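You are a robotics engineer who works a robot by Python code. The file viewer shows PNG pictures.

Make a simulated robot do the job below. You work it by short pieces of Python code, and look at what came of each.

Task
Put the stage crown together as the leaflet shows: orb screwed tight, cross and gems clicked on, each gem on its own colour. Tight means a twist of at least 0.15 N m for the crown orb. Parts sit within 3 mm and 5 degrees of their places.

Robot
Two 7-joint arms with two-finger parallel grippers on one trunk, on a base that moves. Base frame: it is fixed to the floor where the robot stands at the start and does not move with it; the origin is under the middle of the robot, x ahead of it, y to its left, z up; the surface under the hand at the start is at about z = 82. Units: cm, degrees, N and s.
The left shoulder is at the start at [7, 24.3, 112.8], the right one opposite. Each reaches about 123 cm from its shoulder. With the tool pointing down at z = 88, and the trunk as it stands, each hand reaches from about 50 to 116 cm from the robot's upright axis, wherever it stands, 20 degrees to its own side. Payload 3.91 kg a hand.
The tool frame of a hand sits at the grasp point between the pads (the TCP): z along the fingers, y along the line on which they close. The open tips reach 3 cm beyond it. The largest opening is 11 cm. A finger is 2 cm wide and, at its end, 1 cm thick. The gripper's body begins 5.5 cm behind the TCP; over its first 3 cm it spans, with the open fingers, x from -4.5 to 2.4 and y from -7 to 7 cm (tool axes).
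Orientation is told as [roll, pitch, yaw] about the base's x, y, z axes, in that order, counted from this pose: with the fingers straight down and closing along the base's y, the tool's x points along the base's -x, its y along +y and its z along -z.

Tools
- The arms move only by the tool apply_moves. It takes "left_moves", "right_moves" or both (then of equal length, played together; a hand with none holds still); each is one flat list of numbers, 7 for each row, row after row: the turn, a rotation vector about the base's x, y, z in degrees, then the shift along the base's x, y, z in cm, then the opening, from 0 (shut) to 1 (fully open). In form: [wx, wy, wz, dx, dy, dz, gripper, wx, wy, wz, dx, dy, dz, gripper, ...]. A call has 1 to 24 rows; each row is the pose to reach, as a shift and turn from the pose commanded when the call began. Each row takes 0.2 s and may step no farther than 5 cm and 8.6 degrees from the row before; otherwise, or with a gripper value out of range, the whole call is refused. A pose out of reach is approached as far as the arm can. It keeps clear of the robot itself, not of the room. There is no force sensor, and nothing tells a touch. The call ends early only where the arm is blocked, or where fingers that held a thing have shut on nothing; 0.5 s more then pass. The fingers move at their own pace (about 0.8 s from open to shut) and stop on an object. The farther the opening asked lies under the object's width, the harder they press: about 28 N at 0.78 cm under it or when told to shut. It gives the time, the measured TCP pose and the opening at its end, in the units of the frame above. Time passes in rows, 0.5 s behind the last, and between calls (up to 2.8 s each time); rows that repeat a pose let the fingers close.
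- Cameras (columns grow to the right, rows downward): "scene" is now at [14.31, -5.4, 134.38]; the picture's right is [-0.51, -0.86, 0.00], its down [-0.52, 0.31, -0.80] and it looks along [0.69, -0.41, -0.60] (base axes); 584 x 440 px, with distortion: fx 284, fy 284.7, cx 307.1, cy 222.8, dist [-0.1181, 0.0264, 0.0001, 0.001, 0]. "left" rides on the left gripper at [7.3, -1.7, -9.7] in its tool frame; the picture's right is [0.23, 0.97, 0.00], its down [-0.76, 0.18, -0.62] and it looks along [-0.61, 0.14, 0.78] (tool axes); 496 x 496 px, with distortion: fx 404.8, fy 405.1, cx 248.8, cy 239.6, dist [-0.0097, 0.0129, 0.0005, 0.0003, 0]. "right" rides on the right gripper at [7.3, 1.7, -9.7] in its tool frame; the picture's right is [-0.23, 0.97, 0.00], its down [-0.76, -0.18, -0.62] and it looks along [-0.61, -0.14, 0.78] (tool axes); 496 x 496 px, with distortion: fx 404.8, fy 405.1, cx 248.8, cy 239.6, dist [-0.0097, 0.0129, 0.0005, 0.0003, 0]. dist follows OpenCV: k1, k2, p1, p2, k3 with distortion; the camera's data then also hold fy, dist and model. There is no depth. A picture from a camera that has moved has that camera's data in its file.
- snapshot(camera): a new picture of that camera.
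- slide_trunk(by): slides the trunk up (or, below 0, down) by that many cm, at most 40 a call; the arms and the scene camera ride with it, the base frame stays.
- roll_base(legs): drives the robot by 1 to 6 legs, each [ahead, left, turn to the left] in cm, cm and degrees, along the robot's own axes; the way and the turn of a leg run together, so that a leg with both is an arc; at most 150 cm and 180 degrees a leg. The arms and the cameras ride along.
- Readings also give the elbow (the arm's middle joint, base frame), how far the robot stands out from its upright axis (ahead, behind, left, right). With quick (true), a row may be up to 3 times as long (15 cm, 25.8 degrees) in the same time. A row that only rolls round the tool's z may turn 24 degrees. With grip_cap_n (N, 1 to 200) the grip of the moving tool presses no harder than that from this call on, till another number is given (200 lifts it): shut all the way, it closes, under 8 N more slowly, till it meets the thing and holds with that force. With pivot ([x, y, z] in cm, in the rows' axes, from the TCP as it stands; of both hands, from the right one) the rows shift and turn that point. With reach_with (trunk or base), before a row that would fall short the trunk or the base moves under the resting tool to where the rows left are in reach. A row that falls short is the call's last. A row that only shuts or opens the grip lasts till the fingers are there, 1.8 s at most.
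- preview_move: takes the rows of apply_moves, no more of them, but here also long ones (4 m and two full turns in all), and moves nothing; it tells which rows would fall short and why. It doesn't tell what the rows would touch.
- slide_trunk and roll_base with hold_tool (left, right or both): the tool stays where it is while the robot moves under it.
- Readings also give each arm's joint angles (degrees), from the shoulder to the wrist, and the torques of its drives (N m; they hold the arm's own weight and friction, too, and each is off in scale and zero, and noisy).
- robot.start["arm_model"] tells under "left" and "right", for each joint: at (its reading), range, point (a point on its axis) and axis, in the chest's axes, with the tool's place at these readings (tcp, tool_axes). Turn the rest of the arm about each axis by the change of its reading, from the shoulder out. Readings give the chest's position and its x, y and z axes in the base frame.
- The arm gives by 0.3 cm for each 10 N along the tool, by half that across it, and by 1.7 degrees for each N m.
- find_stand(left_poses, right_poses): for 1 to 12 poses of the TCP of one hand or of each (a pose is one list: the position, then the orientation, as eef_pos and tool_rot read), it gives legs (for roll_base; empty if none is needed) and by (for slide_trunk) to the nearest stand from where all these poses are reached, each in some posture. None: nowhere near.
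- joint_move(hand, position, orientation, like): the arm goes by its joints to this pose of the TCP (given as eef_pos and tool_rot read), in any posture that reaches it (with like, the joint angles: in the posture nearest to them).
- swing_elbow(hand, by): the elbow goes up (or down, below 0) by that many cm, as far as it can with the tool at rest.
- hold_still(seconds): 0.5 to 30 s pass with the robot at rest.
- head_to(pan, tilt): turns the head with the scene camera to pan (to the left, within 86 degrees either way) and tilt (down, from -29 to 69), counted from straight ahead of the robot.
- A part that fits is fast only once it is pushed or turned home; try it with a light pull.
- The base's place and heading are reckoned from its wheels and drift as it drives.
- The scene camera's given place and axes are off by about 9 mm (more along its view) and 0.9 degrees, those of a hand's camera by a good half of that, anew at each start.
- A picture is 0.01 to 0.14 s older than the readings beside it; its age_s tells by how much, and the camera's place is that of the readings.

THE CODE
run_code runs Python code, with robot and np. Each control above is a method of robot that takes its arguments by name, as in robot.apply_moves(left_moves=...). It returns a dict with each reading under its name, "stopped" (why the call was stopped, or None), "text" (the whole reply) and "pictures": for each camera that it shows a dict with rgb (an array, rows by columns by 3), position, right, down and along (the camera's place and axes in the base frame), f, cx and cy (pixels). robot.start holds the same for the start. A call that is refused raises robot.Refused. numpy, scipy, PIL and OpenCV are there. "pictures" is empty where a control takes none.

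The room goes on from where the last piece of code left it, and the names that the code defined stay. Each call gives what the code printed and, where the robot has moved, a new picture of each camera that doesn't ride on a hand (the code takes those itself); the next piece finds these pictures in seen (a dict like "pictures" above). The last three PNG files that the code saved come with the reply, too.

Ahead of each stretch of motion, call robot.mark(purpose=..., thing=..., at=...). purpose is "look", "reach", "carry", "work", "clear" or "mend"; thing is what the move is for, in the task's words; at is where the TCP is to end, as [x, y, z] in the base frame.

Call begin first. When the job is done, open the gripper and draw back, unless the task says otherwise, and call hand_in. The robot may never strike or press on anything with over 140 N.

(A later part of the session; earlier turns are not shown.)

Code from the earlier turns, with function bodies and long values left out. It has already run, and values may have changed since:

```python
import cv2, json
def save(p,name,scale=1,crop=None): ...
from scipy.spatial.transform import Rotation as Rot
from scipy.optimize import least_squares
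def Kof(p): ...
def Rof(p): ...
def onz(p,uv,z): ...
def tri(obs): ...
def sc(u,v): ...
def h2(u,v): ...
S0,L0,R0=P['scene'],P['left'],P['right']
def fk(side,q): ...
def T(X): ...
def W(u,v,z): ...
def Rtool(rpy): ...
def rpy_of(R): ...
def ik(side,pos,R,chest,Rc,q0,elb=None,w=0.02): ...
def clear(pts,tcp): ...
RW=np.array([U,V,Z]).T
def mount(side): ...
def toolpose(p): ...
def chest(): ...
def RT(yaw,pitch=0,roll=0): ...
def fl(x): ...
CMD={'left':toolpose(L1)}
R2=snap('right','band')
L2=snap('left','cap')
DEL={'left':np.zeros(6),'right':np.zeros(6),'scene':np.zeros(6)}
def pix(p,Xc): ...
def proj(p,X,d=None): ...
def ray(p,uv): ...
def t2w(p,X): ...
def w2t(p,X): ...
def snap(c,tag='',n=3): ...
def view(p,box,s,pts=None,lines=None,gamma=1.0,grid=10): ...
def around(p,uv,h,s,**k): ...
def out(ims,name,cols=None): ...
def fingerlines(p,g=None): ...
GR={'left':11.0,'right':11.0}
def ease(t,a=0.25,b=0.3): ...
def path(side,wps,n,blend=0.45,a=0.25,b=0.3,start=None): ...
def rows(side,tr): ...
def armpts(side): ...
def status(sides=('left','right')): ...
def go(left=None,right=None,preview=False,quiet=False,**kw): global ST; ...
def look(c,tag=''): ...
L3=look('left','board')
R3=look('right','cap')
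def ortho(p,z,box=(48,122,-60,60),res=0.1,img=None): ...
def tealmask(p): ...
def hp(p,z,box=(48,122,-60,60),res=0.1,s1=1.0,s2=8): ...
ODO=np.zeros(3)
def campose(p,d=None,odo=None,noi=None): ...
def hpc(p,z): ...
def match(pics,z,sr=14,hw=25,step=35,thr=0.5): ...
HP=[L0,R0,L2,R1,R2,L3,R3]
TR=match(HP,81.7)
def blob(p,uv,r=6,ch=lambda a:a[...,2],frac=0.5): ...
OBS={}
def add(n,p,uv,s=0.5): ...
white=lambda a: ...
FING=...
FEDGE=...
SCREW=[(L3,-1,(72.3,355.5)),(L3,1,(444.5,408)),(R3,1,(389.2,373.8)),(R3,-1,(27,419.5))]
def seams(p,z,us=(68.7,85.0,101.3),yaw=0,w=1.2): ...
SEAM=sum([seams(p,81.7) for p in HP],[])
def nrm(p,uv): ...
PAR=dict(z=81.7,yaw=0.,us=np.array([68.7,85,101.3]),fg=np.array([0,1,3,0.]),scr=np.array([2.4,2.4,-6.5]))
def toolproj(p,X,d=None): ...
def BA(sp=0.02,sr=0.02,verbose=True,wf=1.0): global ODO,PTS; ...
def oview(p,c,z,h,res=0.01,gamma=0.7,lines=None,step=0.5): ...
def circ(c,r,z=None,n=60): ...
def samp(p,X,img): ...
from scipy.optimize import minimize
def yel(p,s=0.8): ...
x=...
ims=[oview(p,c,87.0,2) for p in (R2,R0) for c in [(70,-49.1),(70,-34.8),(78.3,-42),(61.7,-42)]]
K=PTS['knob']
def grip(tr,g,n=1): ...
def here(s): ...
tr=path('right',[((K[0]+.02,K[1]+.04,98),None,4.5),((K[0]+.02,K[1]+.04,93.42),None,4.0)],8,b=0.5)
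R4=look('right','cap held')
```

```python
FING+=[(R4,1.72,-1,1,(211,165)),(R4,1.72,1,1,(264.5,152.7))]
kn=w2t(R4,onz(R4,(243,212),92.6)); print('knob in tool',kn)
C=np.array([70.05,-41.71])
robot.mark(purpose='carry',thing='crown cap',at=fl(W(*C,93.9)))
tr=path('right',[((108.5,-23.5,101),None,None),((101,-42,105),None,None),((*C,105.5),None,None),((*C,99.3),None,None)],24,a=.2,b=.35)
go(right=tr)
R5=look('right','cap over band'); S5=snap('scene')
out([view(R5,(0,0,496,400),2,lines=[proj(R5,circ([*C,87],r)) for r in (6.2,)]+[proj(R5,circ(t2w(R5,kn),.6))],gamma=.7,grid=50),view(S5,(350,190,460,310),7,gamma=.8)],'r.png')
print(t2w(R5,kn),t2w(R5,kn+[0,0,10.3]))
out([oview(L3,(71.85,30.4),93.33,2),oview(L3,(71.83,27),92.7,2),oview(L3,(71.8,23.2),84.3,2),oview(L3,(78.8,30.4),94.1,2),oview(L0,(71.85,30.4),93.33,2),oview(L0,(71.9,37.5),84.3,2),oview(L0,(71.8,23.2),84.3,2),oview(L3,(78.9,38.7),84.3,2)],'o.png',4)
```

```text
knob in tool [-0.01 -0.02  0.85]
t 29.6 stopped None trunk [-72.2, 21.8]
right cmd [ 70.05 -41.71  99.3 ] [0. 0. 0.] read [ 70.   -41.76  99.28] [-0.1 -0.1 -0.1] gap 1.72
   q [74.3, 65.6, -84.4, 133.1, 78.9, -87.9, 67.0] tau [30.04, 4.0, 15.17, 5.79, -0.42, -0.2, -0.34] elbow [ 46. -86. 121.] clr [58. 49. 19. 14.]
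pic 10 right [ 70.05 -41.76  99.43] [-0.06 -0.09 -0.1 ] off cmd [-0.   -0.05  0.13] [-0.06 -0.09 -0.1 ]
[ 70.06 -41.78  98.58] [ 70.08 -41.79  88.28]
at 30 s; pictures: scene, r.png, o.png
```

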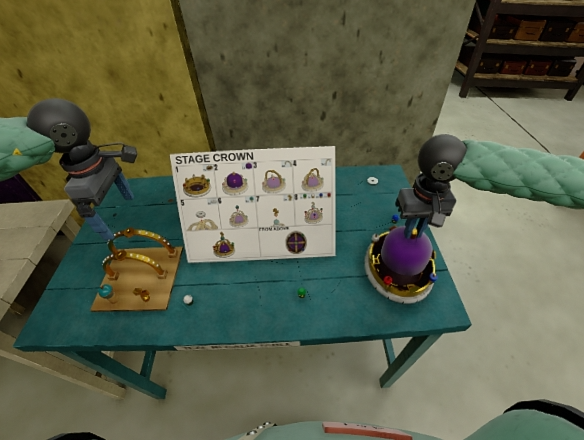

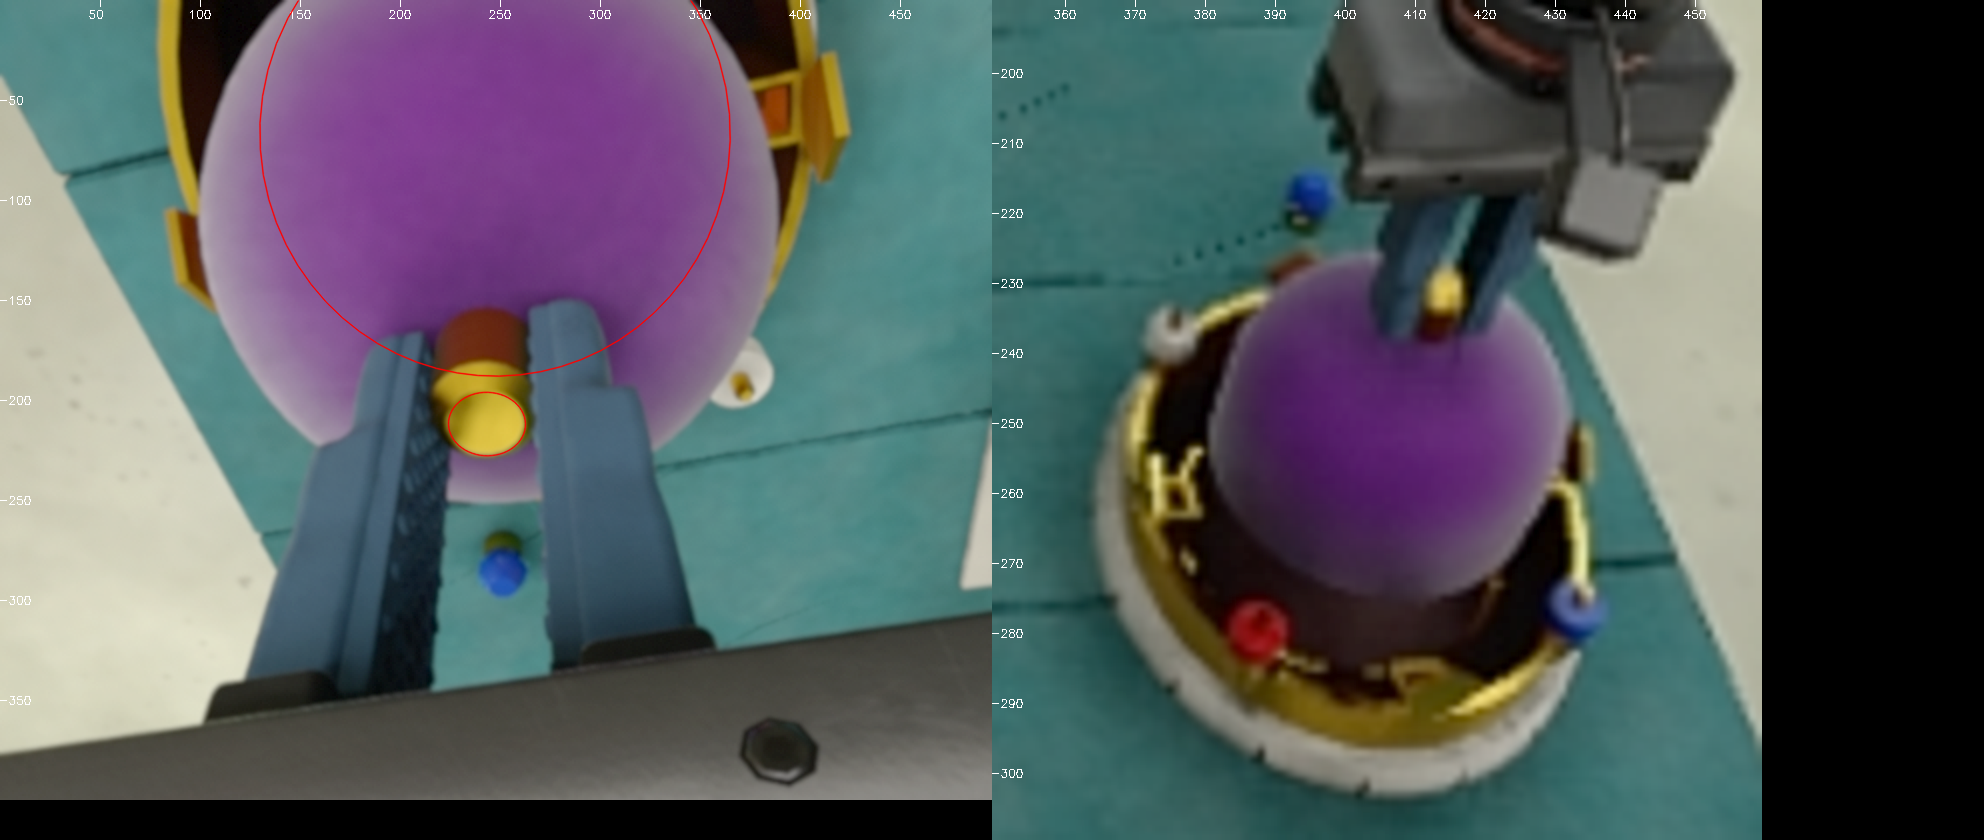

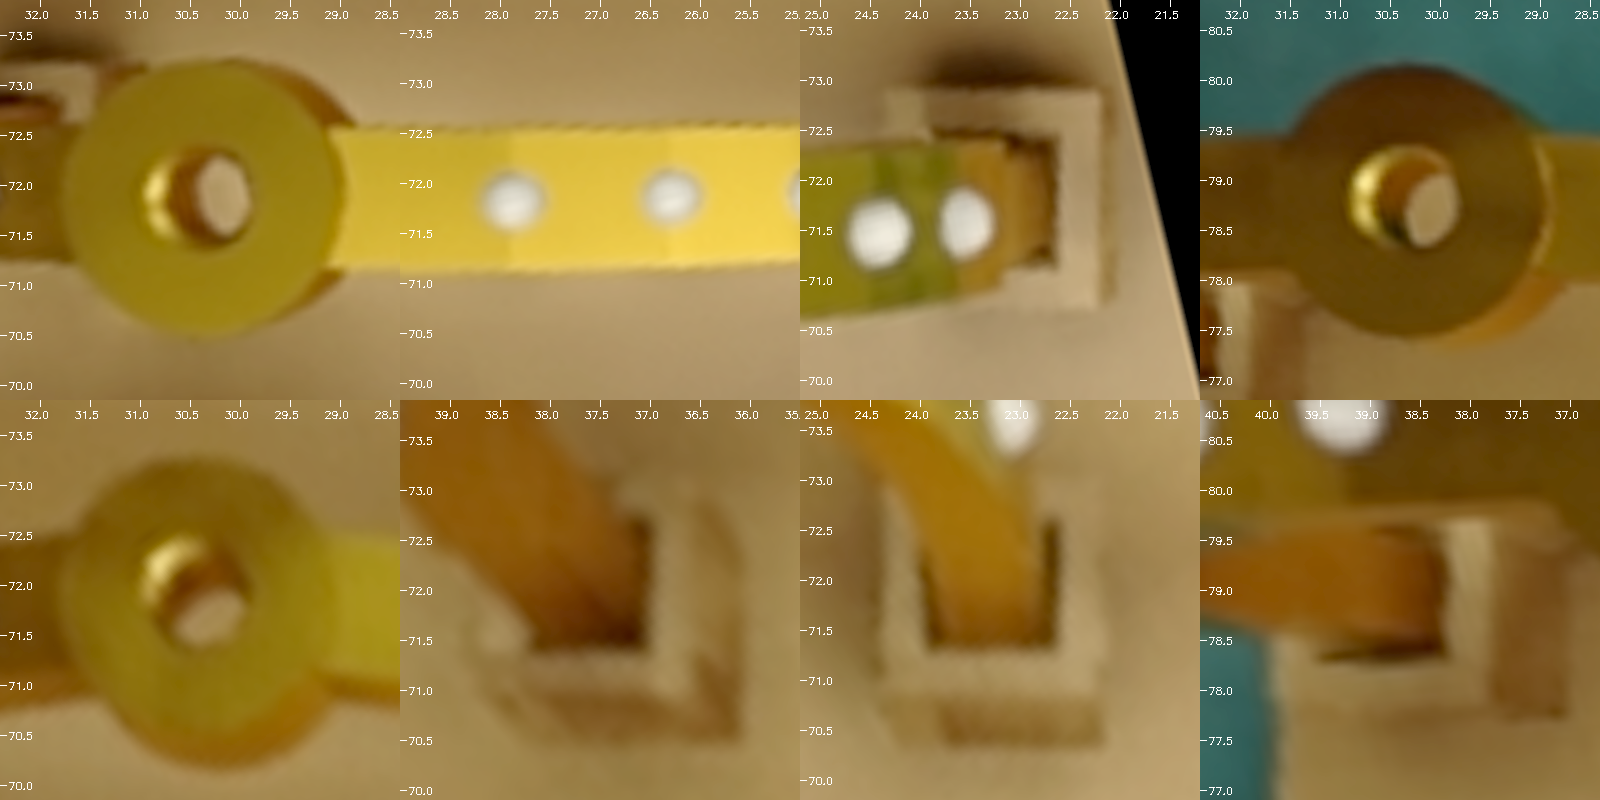

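```python
HP+=[R5]; TR=match(HP,82.3,sr=6); SEAM=sum([seams(p,82.3,PAR['us'],PAR['yaw'],0.7) for p in HP],[])
add('knob',R4,(243,212),1.5)
BA(verbose=False); print(PTS['knob'])
def sq(c,h,yaw=-0.46): 
    Q=Rot.from_euler('z',yaw,degrees=True).as_matrix(); return np.array([[h,h,0],[h,-h,0],[-h,-h,0],[-h,h,0],[h,h,0]])@Q.T+c
SOCK=[(69.98,-48.83),(70.07,-34.6),(78.38,-41.75),(61.72,-41.62)]
out([oview(p,SOCK[1],87,2,lines=[sq([*SOCK[1],0],.62)]) for p in (R0,R2,R5)]+[oview(p,(77,-36),88,2) for p in (R0,R2,R5)],'o.png',3)
```

```text
{'left': array([ 0.24,  0.39,  0.32,  0.07, -0.19, -0.5 ]), 'right': array([ 0.17,  0.14,  0.25, -0.09,  0.03, -0.11]), 'scene': array([ 0., -0.,  0.,  0., -0., -0.])} 
sd [0.02 0.11 0.13 0.06 0.05 0.07 0.02 0.11 0.13 0.08 0.07 0.05 0.6  0.6  0.6  0.6  0.6  0.6 ] 
odo [-0.    0.26 -0.29] {'z': np.float64(82.40977475971617), 'yaw': np.float64(-0.008200526192351051), 'us': array([ 68.8 ,  84.97, 101.21]), 'fg': array([-0.04,  0.96,  2.59,  0.05]), 'scr': array([ 2.32,  2.5 , -6.73])} sd 0.16453850715819435 [0.04 0.01 0.16 0.02]
track med 0.13437524657508623 seam rms 0.2820415440283892 fing [-0.14 -0.43 -0.13  0.67  1.03  0.22  0.33 -0.99 -0.48 -0.38  0.23  0.08 -0.29 -0.23 -1.03  0.21  0.39  0.38  0.22 -0.23  0.49 -0.82  0.77 -0.59
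  0.21  0.27 -0.1   1.36] [ 1.24  0.58  0.03 -1.05 -1.02  0.28 -0.41] [ 0.06 -0.51 -0.4   0.22  0.05  0.1  -0.28  0.21]
[108.61 -22.72  92.9 ]
at 30 s; pictures: o.png
```

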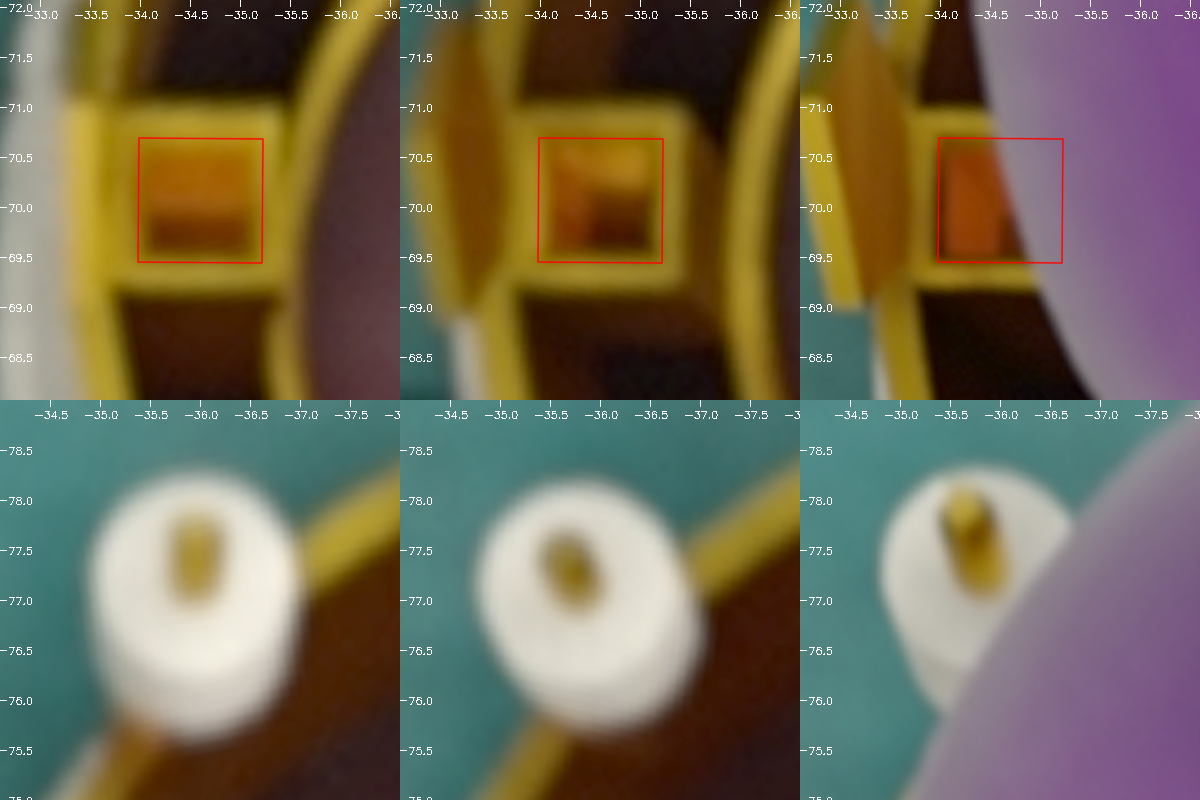

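```python
kn=w2t(R4,onz(R4,(243,212),92.9)); print(kn,t2w(R5,kn+[0,0,10.5]))
d=np.r_[C-t2w(R5,kn+[0,0,10.5])[:2],0]; p=CMD['right'][0]+d*0.9
tr=path('right',[((p[0],p[1],98.5),None,None),((p[0],p[1],93.9),None,None)],8,b=.6)
go(right=tr)
R6=look('right','cap down'); S6=snap('scene')
out([view(R6,(0,0,496,400),2,lines=[proj(R6,sq([*s,87.05],.62)) for s in SOCK]+[proj(R6,circ(t2w(R6,kn),.6))],gamma=.7,grid=50),view(S6,(350,190,460,310),7,gamma=.8)],'r.png')
```

```text
[0.2  0.04 0.55] [ 69.87 -41.73  88.38]
t 31.4 stopped None trunk [-72.2, 21.8]
right cmd [ 70.21 -41.69  93.9 ] [0. 0. 0.] read [ 70.13 -41.78  93.93] [-0.1 -0.1 -0.1] gap 1.72
   q [71.0, 64.7, -87.5, 131.2, 73.7, -84.1, 66.8] tau [29.57, 5.03, 13.57, 9.02, -0.42, -0.05, -0.32] elbow [ 46. -86. 119.] clr [58. 48. 18. 13.]
pic 12 right [ 70.21 -41.64  93.92] [-0.02 -0.12 -0.03] off cmd [-0.    0.05  0.02] [-0.02 -0.12 -0.03]
at 31 s; pictures: scene, r.png
```

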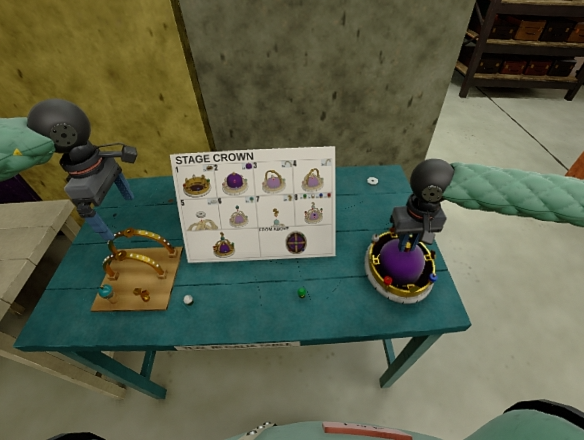

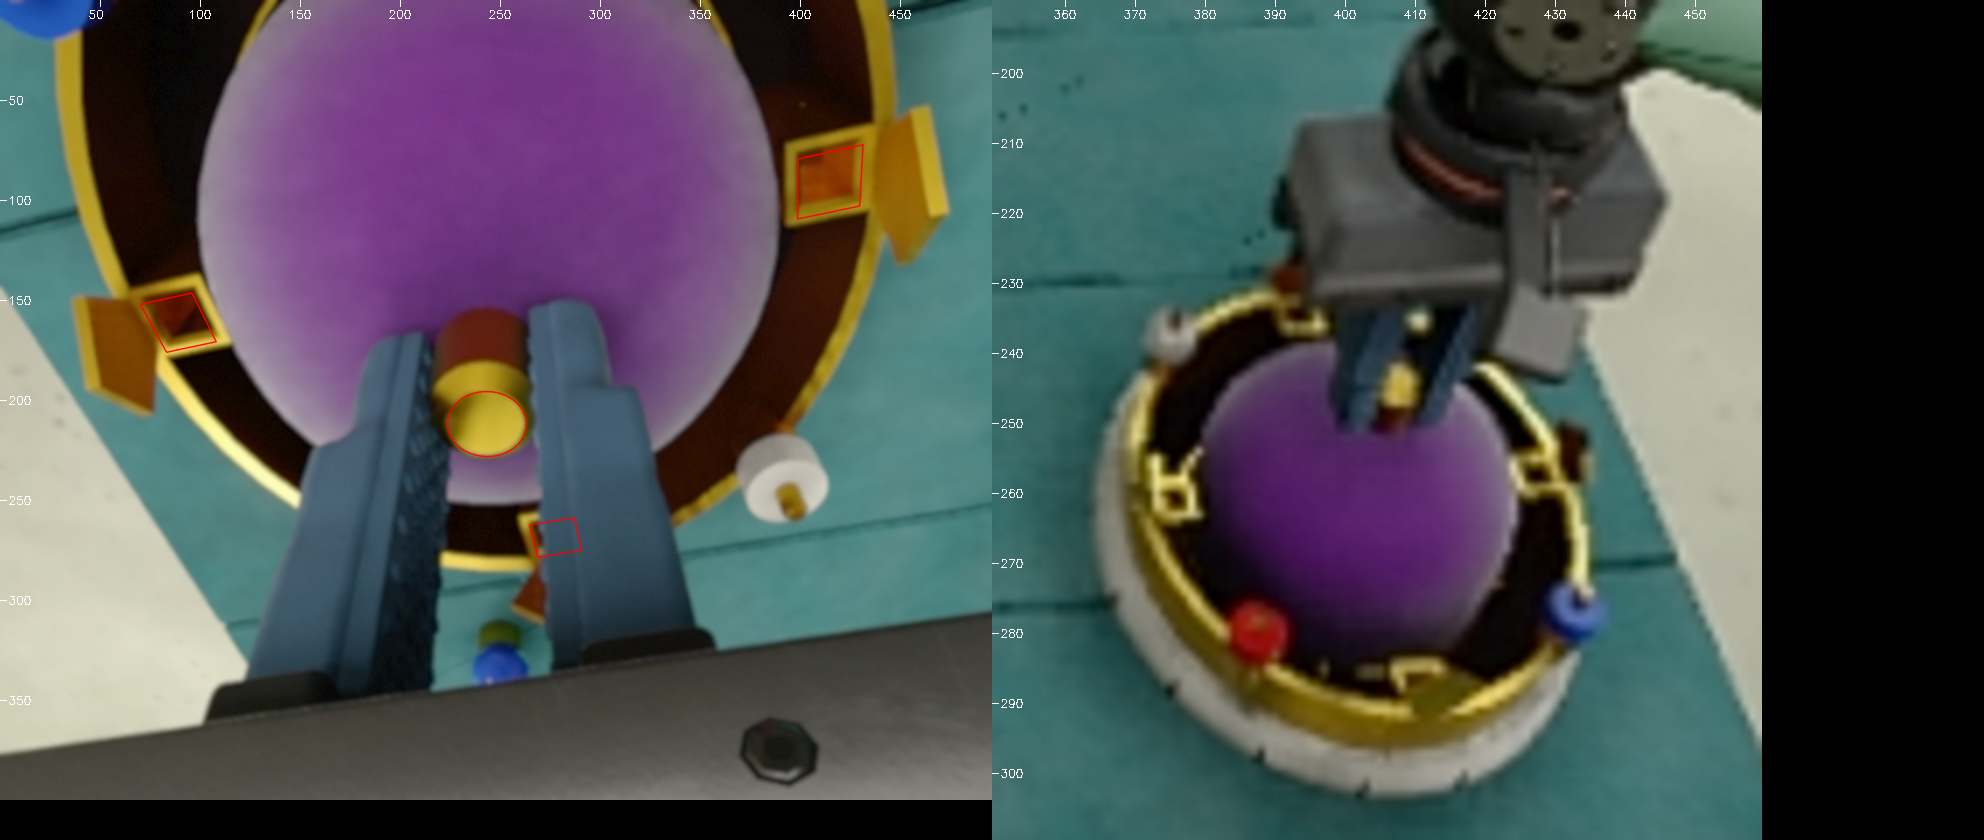

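```python
robot.mark(purpose='clear',thing='crown cap',at=fl(W(*C,102)))
go(right=[(*CMD['right'],5.0)])
R7=look('right','cap released')
out([view(p,(170,130,320,280),5,lines=[proj(p,circ(t2w(R6,kn),.6))],gamma=.7) for p in (R6,R7)],'r.png')
for n in PTS: print(n,PTS[n])
print('washer',onz(R0,(134.8,317.7),83.0),[onz(R3,q,83.0) for q in [(14,78.7),(25.3,99.3),(18.8,116)]])
```

```text
t 32.2 stopped None trunk [-72.2, 21.8]
right cmd [ 70.21 -41.69  93.9 ] [0. 0. 0.] read [ 70.13 -41.82  93.92] [-0.2  0.  -0.1] gap 4.99
   q [70.9, 64.7, -87.5, 131.2, 73.7, -84.2, 66.8] tau [28.4, 4.6, 13.95, 7.47, -0.38, -0.08, -0.34] elbow [ 46. -86. 119.] clr [58. 48. 18. 13.]
pic 14 right [ 70.21 -41.69  93.91] [-0.05 -0.06 -0.03] off cmd [-0.    0.    0.01] [-0.05 -0.06 -0.03]
a0 [71.82 22.83 88.24]
a1 [71.82 23.33 89.52]
a2 [71.83 24.11 90.68]
a3 [71.81 25.12 91.78]
a4 [71.84 26.34 92.55]
a5 [71.84 27.72 93.11]
a6 [71.9  32.97 93.09]
a7 [71.93 34.37 92.49]
b2 [78.7  23.03 91.27]
b3 [78.73 24.25 92.39]
b4 [78.73 25.72 93.27]
b5 [78.75 27.36 93.88]
b6 [78.82 33.16 93.86]
b7 [78.87 34.86 93.18]
knob [108.61 -22.72  92.9 ]
bd1 [61.91 20.1  82.96]
bd2 [62.06 40.83 83.12]
bossA [71.87 30.36 93.39]
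bossB [78.81 30.3  94.17]
washer [107.31 -42.82  83.  ] [array([106.34, -40.96,  83.  ]), array([107.95, -41.02,  83.  ]), array([109.04, -42.29,  83.  ])]
at 32 s; pictures: scene, r.png
```

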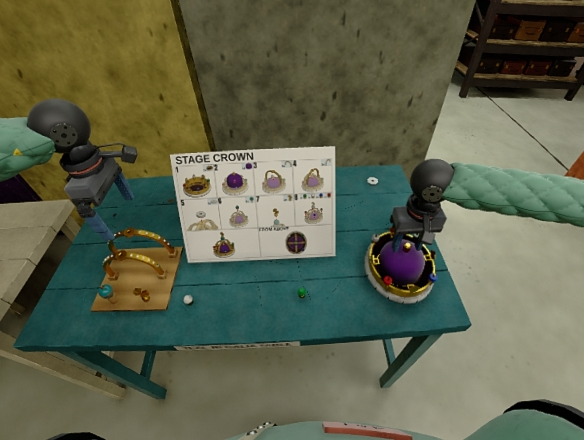

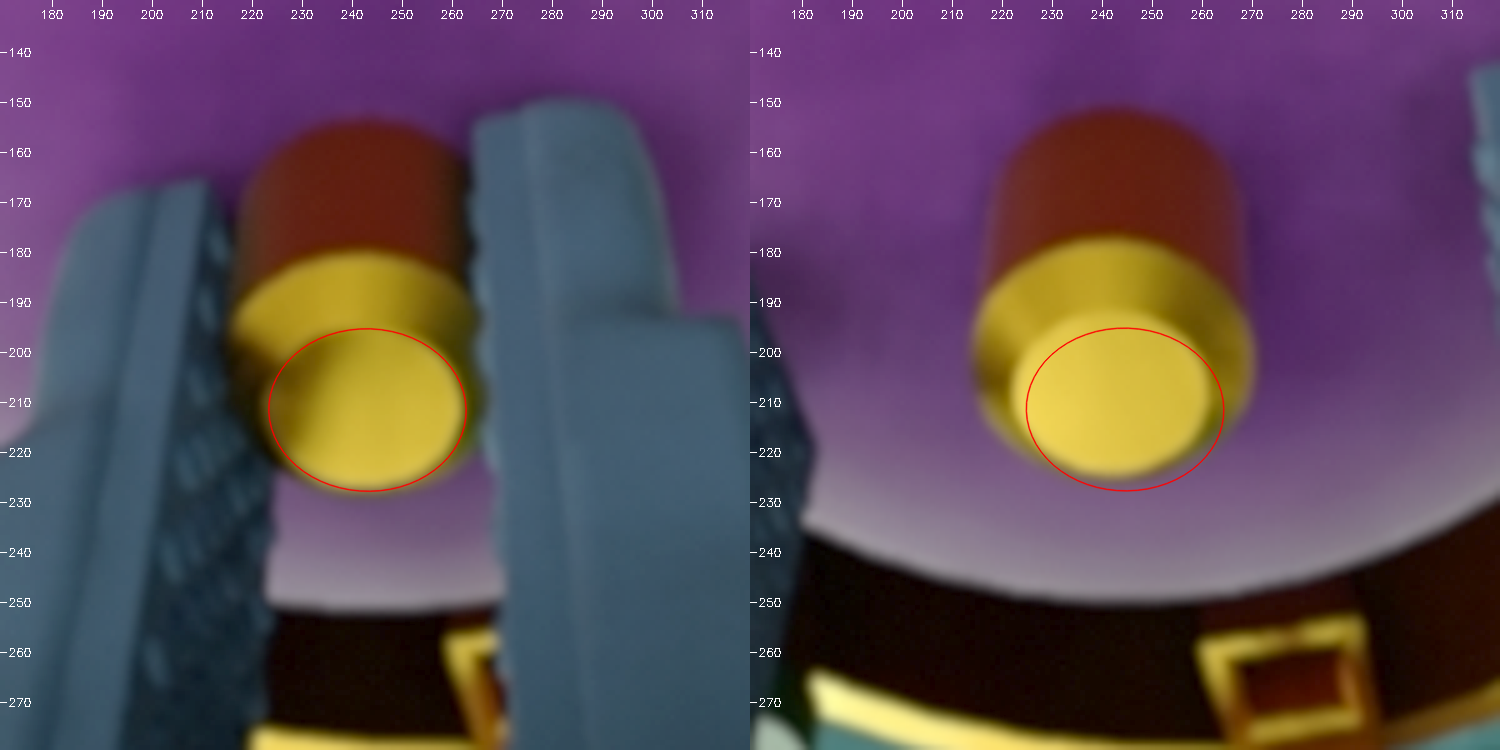

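```python
def pad(tr,n): return tr+[tr[-1]]*(n-len(tr))
def padf(side,tr,n): return here(side)*(n-len(tr))+tr
def rv(v): return Rot.from_rotvec(np.array(v,float),degrees=True).as_matrix()
# the left hand's true command differs from my first guess by this much
x,R=toolpose(L3); CMD['left']=(CMD['left'][0]+0.7*(x-CMD['left'][0]),rv(0.7*Rot.from_matrix(R@CMD['left'][1].T).as_rotvec(degrees=True))@CMD['left'][1])
gA=np.array([71.845,27.35,93.95])
robot.mark(purpose='reach',thing='short arch',at=fl(RW@gA))
tl=grip(path('left',[(gA+[0,0,5],RT(89.5),4.5),(gA,None,4.0)],16,b=.5),0)
tr=pad(path('right',[((70.5,-41.7,102),None,None),((97,-42.7,101),None,None),((105,-42.9,94),None,6.5)],17),17)
go(tl,tr)
L4=look('left','archA held');R8=look('right','washer')
out([view(L4,(0,0,496,400),2,pts=proj(L4,[PTS['a%d'%k] for k in range(8)]+[PTS['b%d'%k] for k in range(2,8)]),gamma=.8,grid=50),view(R8,(0,0,496,400),2,grid=50)],'r.png')
```

```text
t 35.9 stopped None trunk [-72.2, 21.8]
left cmd [71.84 27.35 93.95] [ 0.   0.  89.5] read [71.86 27.47 94.08] [-0.1 -0.2 89.9] gap 1.38
   q [80.5, 78.4, -97.4, 126.8, -102.4, 77.7, -39.6] tau [20.12, 9.13, 13.92, -0.04, -0.45, 0.58, 0.29] elbow [ 37.  62. 125.] clr [55. 45. 13.  7.]
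right cmd [105.  -42.9  94. ] [0. 0. 0.] read [105.   -42.85  93.99] [-0.   0.2 -0.1] gap 6.36
   q [77.0, 41.6, -84.7, 81.6, 80.7, -85.0, 39.6] tau [50.06, 0.84, 16.88, 6.27, -0.44, 0.07, -0.31] elbow [ 63. -72. 119.] clr [44. 32. 20. 15.]
pic 15 left [71.75 27.52 94.01] [-0.11 -0.19 89.87] off cmd [-0.09  0.17  0.06] [ 0.19 -0.12  0.37]
pic 16 right [104.93 -42.94  93.93] [-0.09  0.18  0.05] off cmd [-0.07 -0.04 -0.07] [-0.09  0.18  0.05]
at 36 s; pictures: scene, r.png
```

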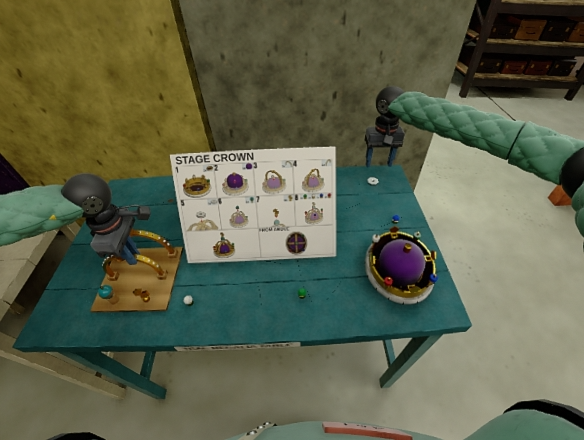

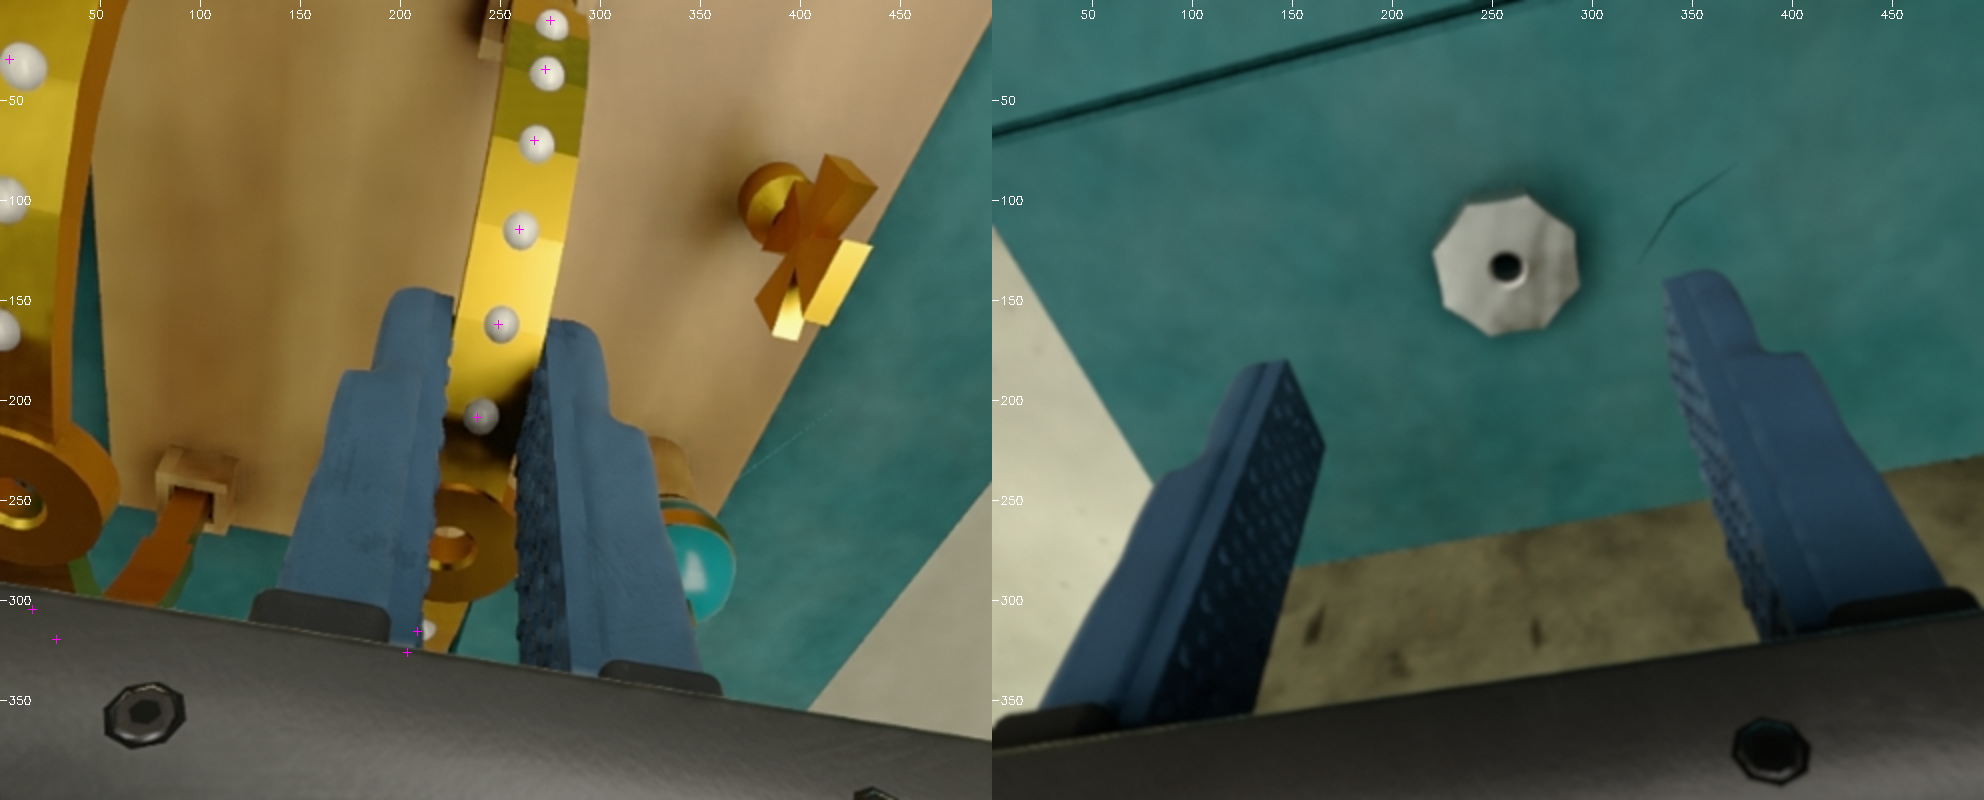

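```python
out([view(L4,(360,70,450,180),7),view(L3,(312,55,362,125),11),view(L0,(200,55,250,110),14)],'l.png')
out([view(L4,(0,200,130,290),6,gamma=.7),view(L3,(100,120,170,205),9,gamma=.7),view(L4,(200,130,300,310),5,gamma=.7)],'l2.png')
out([view(R8,(210,85,305,180),8),view(R8,(135,125,350,235),4,gamma=.7)],'r.png')
```

```text
at 36 s; pictures: r.png
```

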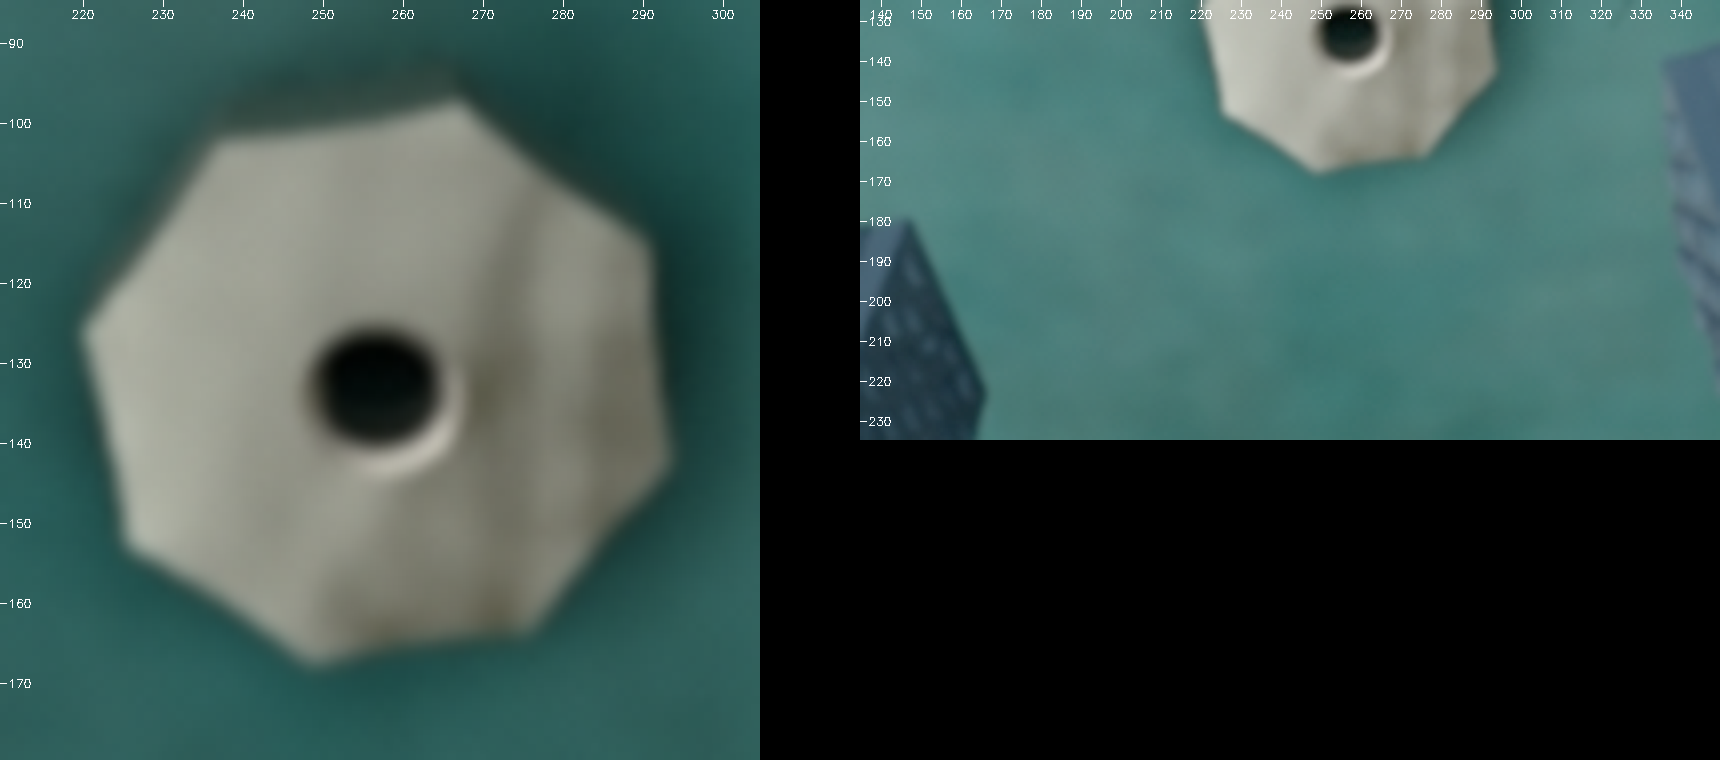

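```python
out([view(L4,(360,70,450,180),7),view(L3,(312,55,362,125),11),view(L0,(200,55,250,110),12)],'l.png')
out([view(L4,(0,200,130,290),5,gamma=.7),view(L3,(100,120,170,205),9,gamma=.7),view(L4,(200,130,300,310),5,gamma=.7)],'l2.png')
```

```text
at 36 s; pictures: l.png, l2.png
```

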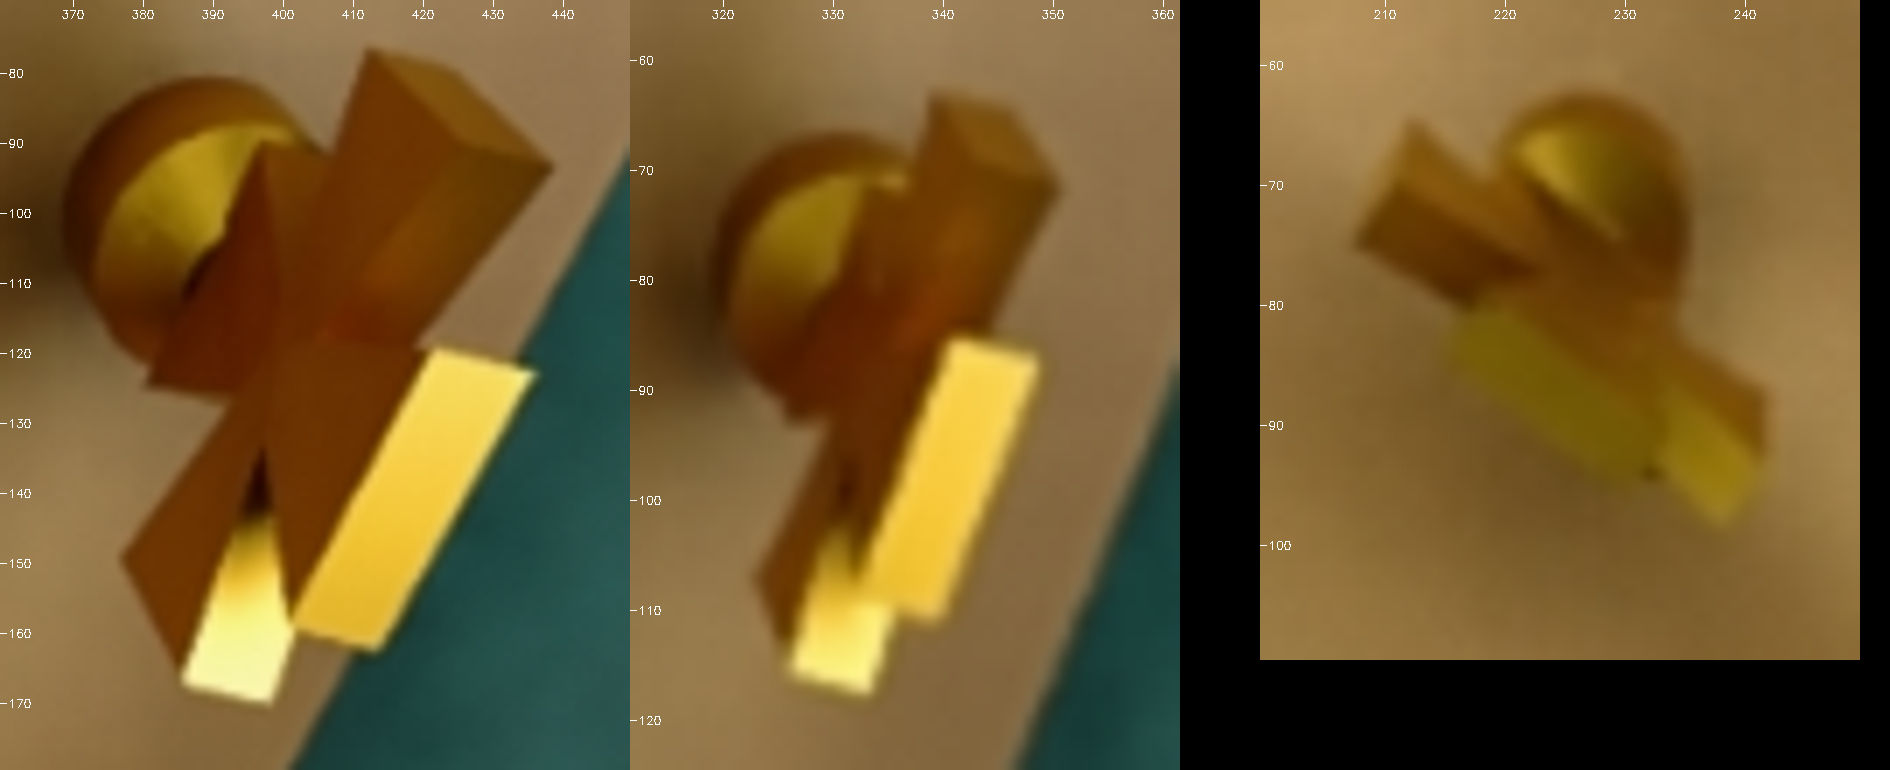

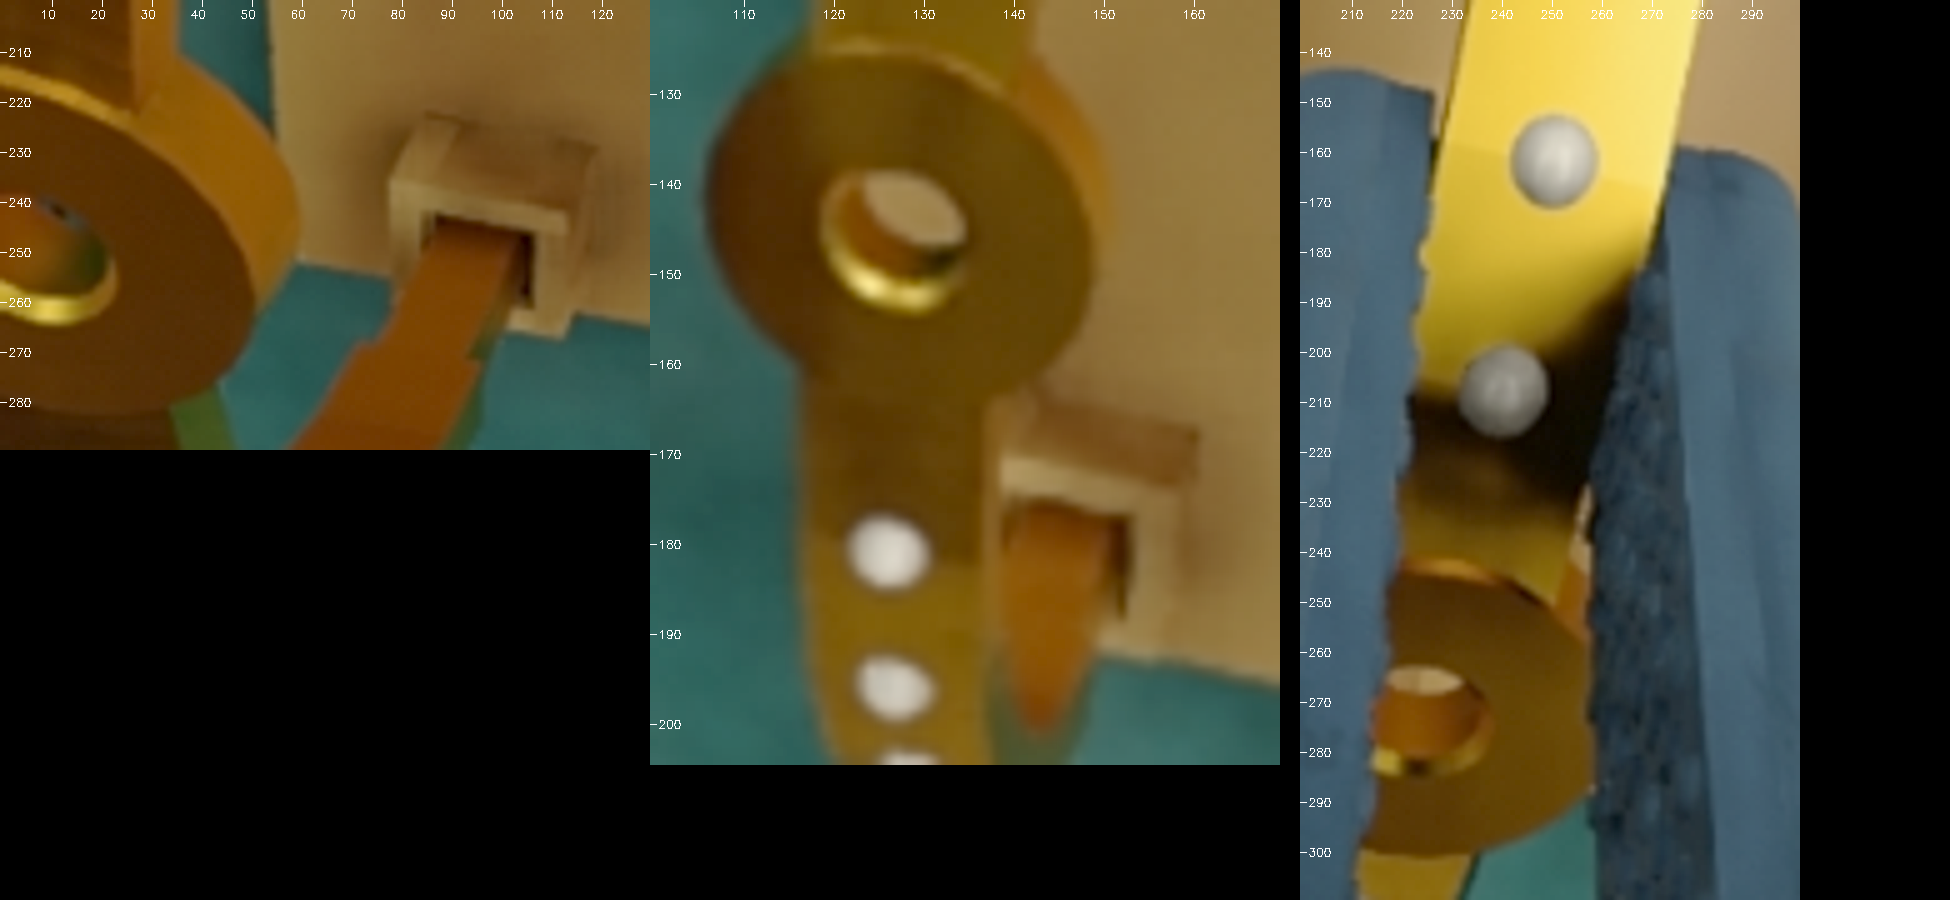

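```python
for n,a_,b_ in [('c1',(421.3,119.1),(340.7,85.2)),('c2',(436.3,122.6),(349,87.1)),('c3',(413.6,162.8),(339.8,111.6)),('c4',(385.3,167.3),(325.8,116)),('c5',(398.3,170.4),(333.4,117.8)),('c6',(412,76.1),(339,62.7)),('c7',(438.9,93.6),(351,71.6)),('c8',(376.4,149.3),(322.6,107)),('h1',(106.6,246.2),(153.4,177)),('h2',(119,229),(160.7,167.2))]:
    add(n,L4,a_);add(n,L3,b_)
add('c5',L0,(241.9,93.6),.8);add('c4',L0,(238.4,98.6),.8)
for n in OBS:
    if n[0] in 'ab' and n[1].isdigit(): OBS[n]={k:(p,uv,2.0) for k,(p,uv,s) in OBS[n].items()}
add('b2',L4,blob(L4,(11,33),15,white,.4),2.0)
WV=[(267.3,97),(290.8,115.3),(293.8,142.5),(276,163.8),(248.8,168.3),(225.2,152.8),(219.7,126),(236.7,102.4)]
for k,q in enumerate(WV): add('w%d'%k,R8,q)
for k,q in zip((1,2,3),[(14,78.7),(25.3,99.3),(18.8,116)]): add('w%d'%k,R3,q)
FING+=[(R8,6.36,-1,1,(147,179.3)),(R8,6.36,-1,-1,(166.7,223.5)),(R8,6.36,1,1,(335.3,140)),(L4,1.38,-1,1,(226.6,147.8))]
HP+=[R7,R8,L4]; TR=match(HP,82.4,sr=6); SEAM=sum([seams(p,82.4,PAR['us'],PAR['yaw'],0.7) for p in HP],[])
BA()
```

```text
{'left': array([ 0.25,  0.42,  0.26,  0.11, -0.19, -0.44]), 'right': array([ 0.18,  0.2 ,  0.19,  0.09, -0.01, -0.05]), 'scene': array([ 0.,  0.,  0.,  0., -0., -0.])} 
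sd [0.02 0.11 0.13 0.05 0.05 0.07 0.02 0.11 0.13 0.06 0.05 0.05 0.6  0.6  0.6  0.6  0.6  0.6 ] 
odo [ 0.01  0.25 -0.24] {'z': np.float64(82.36146700861033), 'yaw': np.float64(-0.008955058198125235), 'us': array([ 68.75,  84.94, 101.23]), 'fg': array([-0.03,  0.96,  2.56,  0.06]), 'scr': array([ 2.33,  2.49, -6.8 ])} sd 0.165616556545333 [0.04 0.01 0.17 0.02]
track med 0.1700088463558013 seam rms 0.26572954221227807 fing [-0.26 -0.41 -0.2   0.62  0.72 -0.13  0.13 -1.34 -0.18  0.01  0.49  0.45 -0.4  -0.28 -1.    0.15  0.57  0.73  0.39  0.1   0.52 -0.82  0.9  -0.6
  0.14  0.53  0.19  1.46 -0.34 -0.02 -0.53 -0.36 -0.19 -0.75  0.68  0.24] [ 1.12  0.47  0.14 -0.93 -0.87  0.48  0.24] [ 0.09 -0.11 -0.62  0.22  0.07 -0.4  -0.49  0.33]
a0 [71.79 22.85 88.24] [0.01 0.01]
a1 [71.79 23.36 89.52] [0.01 0.01]
a2 [71.8  24.14 90.68] [0.02 0.02]
a3 [71.79 25.15 91.78] [0.04 0.03]
a4 [71.81 26.37 92.56] [0.07 0.05]
a5 [71.82 27.75 93.11] [0.2  0.14]
a6 [71.88 33.02 93.08] [0.11 0.08]
a7 [71.91 34.43 92.48] [0.04 0.03]
b2 [77.85 23.51 93.89] [5.19 8.45 4.69]
b3 [78.72 24.28 92.37] [0.05 0.03]
b4 [78.73 25.75 93.25] [0.15 0.09]
b5 [78.75 27.4  93.86] [0.18 0.11]
b6 [78.82 33.21 93.84] [0.17 0.12]
b7 [78.87 34.92 93.16] [0.15 0.1 ]
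knob [108.5  -22.7   93.06] [0.1  1.12 0.74]
bd1 [61.86 20.12 82.98] [0.29 0.34]
bd2 [62.01 40.9  83.1 ] [0.06 0.06]
bossA [71.85 30.41 93.39] [0.41 0.57]
bossB [78.81 30.35 94.15] [0.11 0.16]
c1 [65.18 25.12 88.26] [0.15 0.26]
c2 [64.55 25.1  88.29] [0.17 0.31]
c3 [64.48 27.01 88.1 ] [0.07 0.13]
c4 [65.19 27.84 87.33] [0.16 0.21 0.19]
c5 [64.58 27.81 87.4 ] [0.15 0.25 0.16]
c6 [65.19 24.22 85.68] [0.1  0.17]
c7 [64.54 24.26 87.33] [0.13 0.23]
c8 [65.26 27.73 85.74] [0.09 0.15]
h1 [78.24 38.31 84.35] [0.6 0.9]
h2 [77.83 37.87 83.01] [0.45 0.67]
w1 [106.2  -40.87  83.19] [0.24 0.4 ]
w2 [107.79 -40.96  83.09] [0.16 0.26]
w3 [108.81 -42.14  83.17] [0.76 1.26]
7 right [-0.01 -0.   -0.01  0.    0.01 -0.01]
4 left [-0.01 -0.   -0.    0.    0.01 -0.  ]
16 right [ 0.03 -0.    0.02 -0.   -0.01 -0.  ]
-2 right [ 0.    0.01 -0.    0.01  0.    0.  ]
1 right [-0. -0. -0. -0.  0. -0.]
10 right [-0.01  0.   -0.01  0.    0.01  0.  ]
3 right [ 0.01 -0.    0.   -0.   -0.01 -0.  ]
-1 left [-0.   -0.01 -0.   -0.01  0.   -0.  ]
6 left [-0.01  0.04  0.01  0.02  0.01  0.01]
14 right [ 0. -0.  0. -0. -0. -0.]
15 left [ 0.01 -0.02 -0.   -0.   -0.   -0.01]
9 right [-0.  0. -0.  0.  0.  0.]
at 36 s; pictures: none, as the robot has not moved
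```

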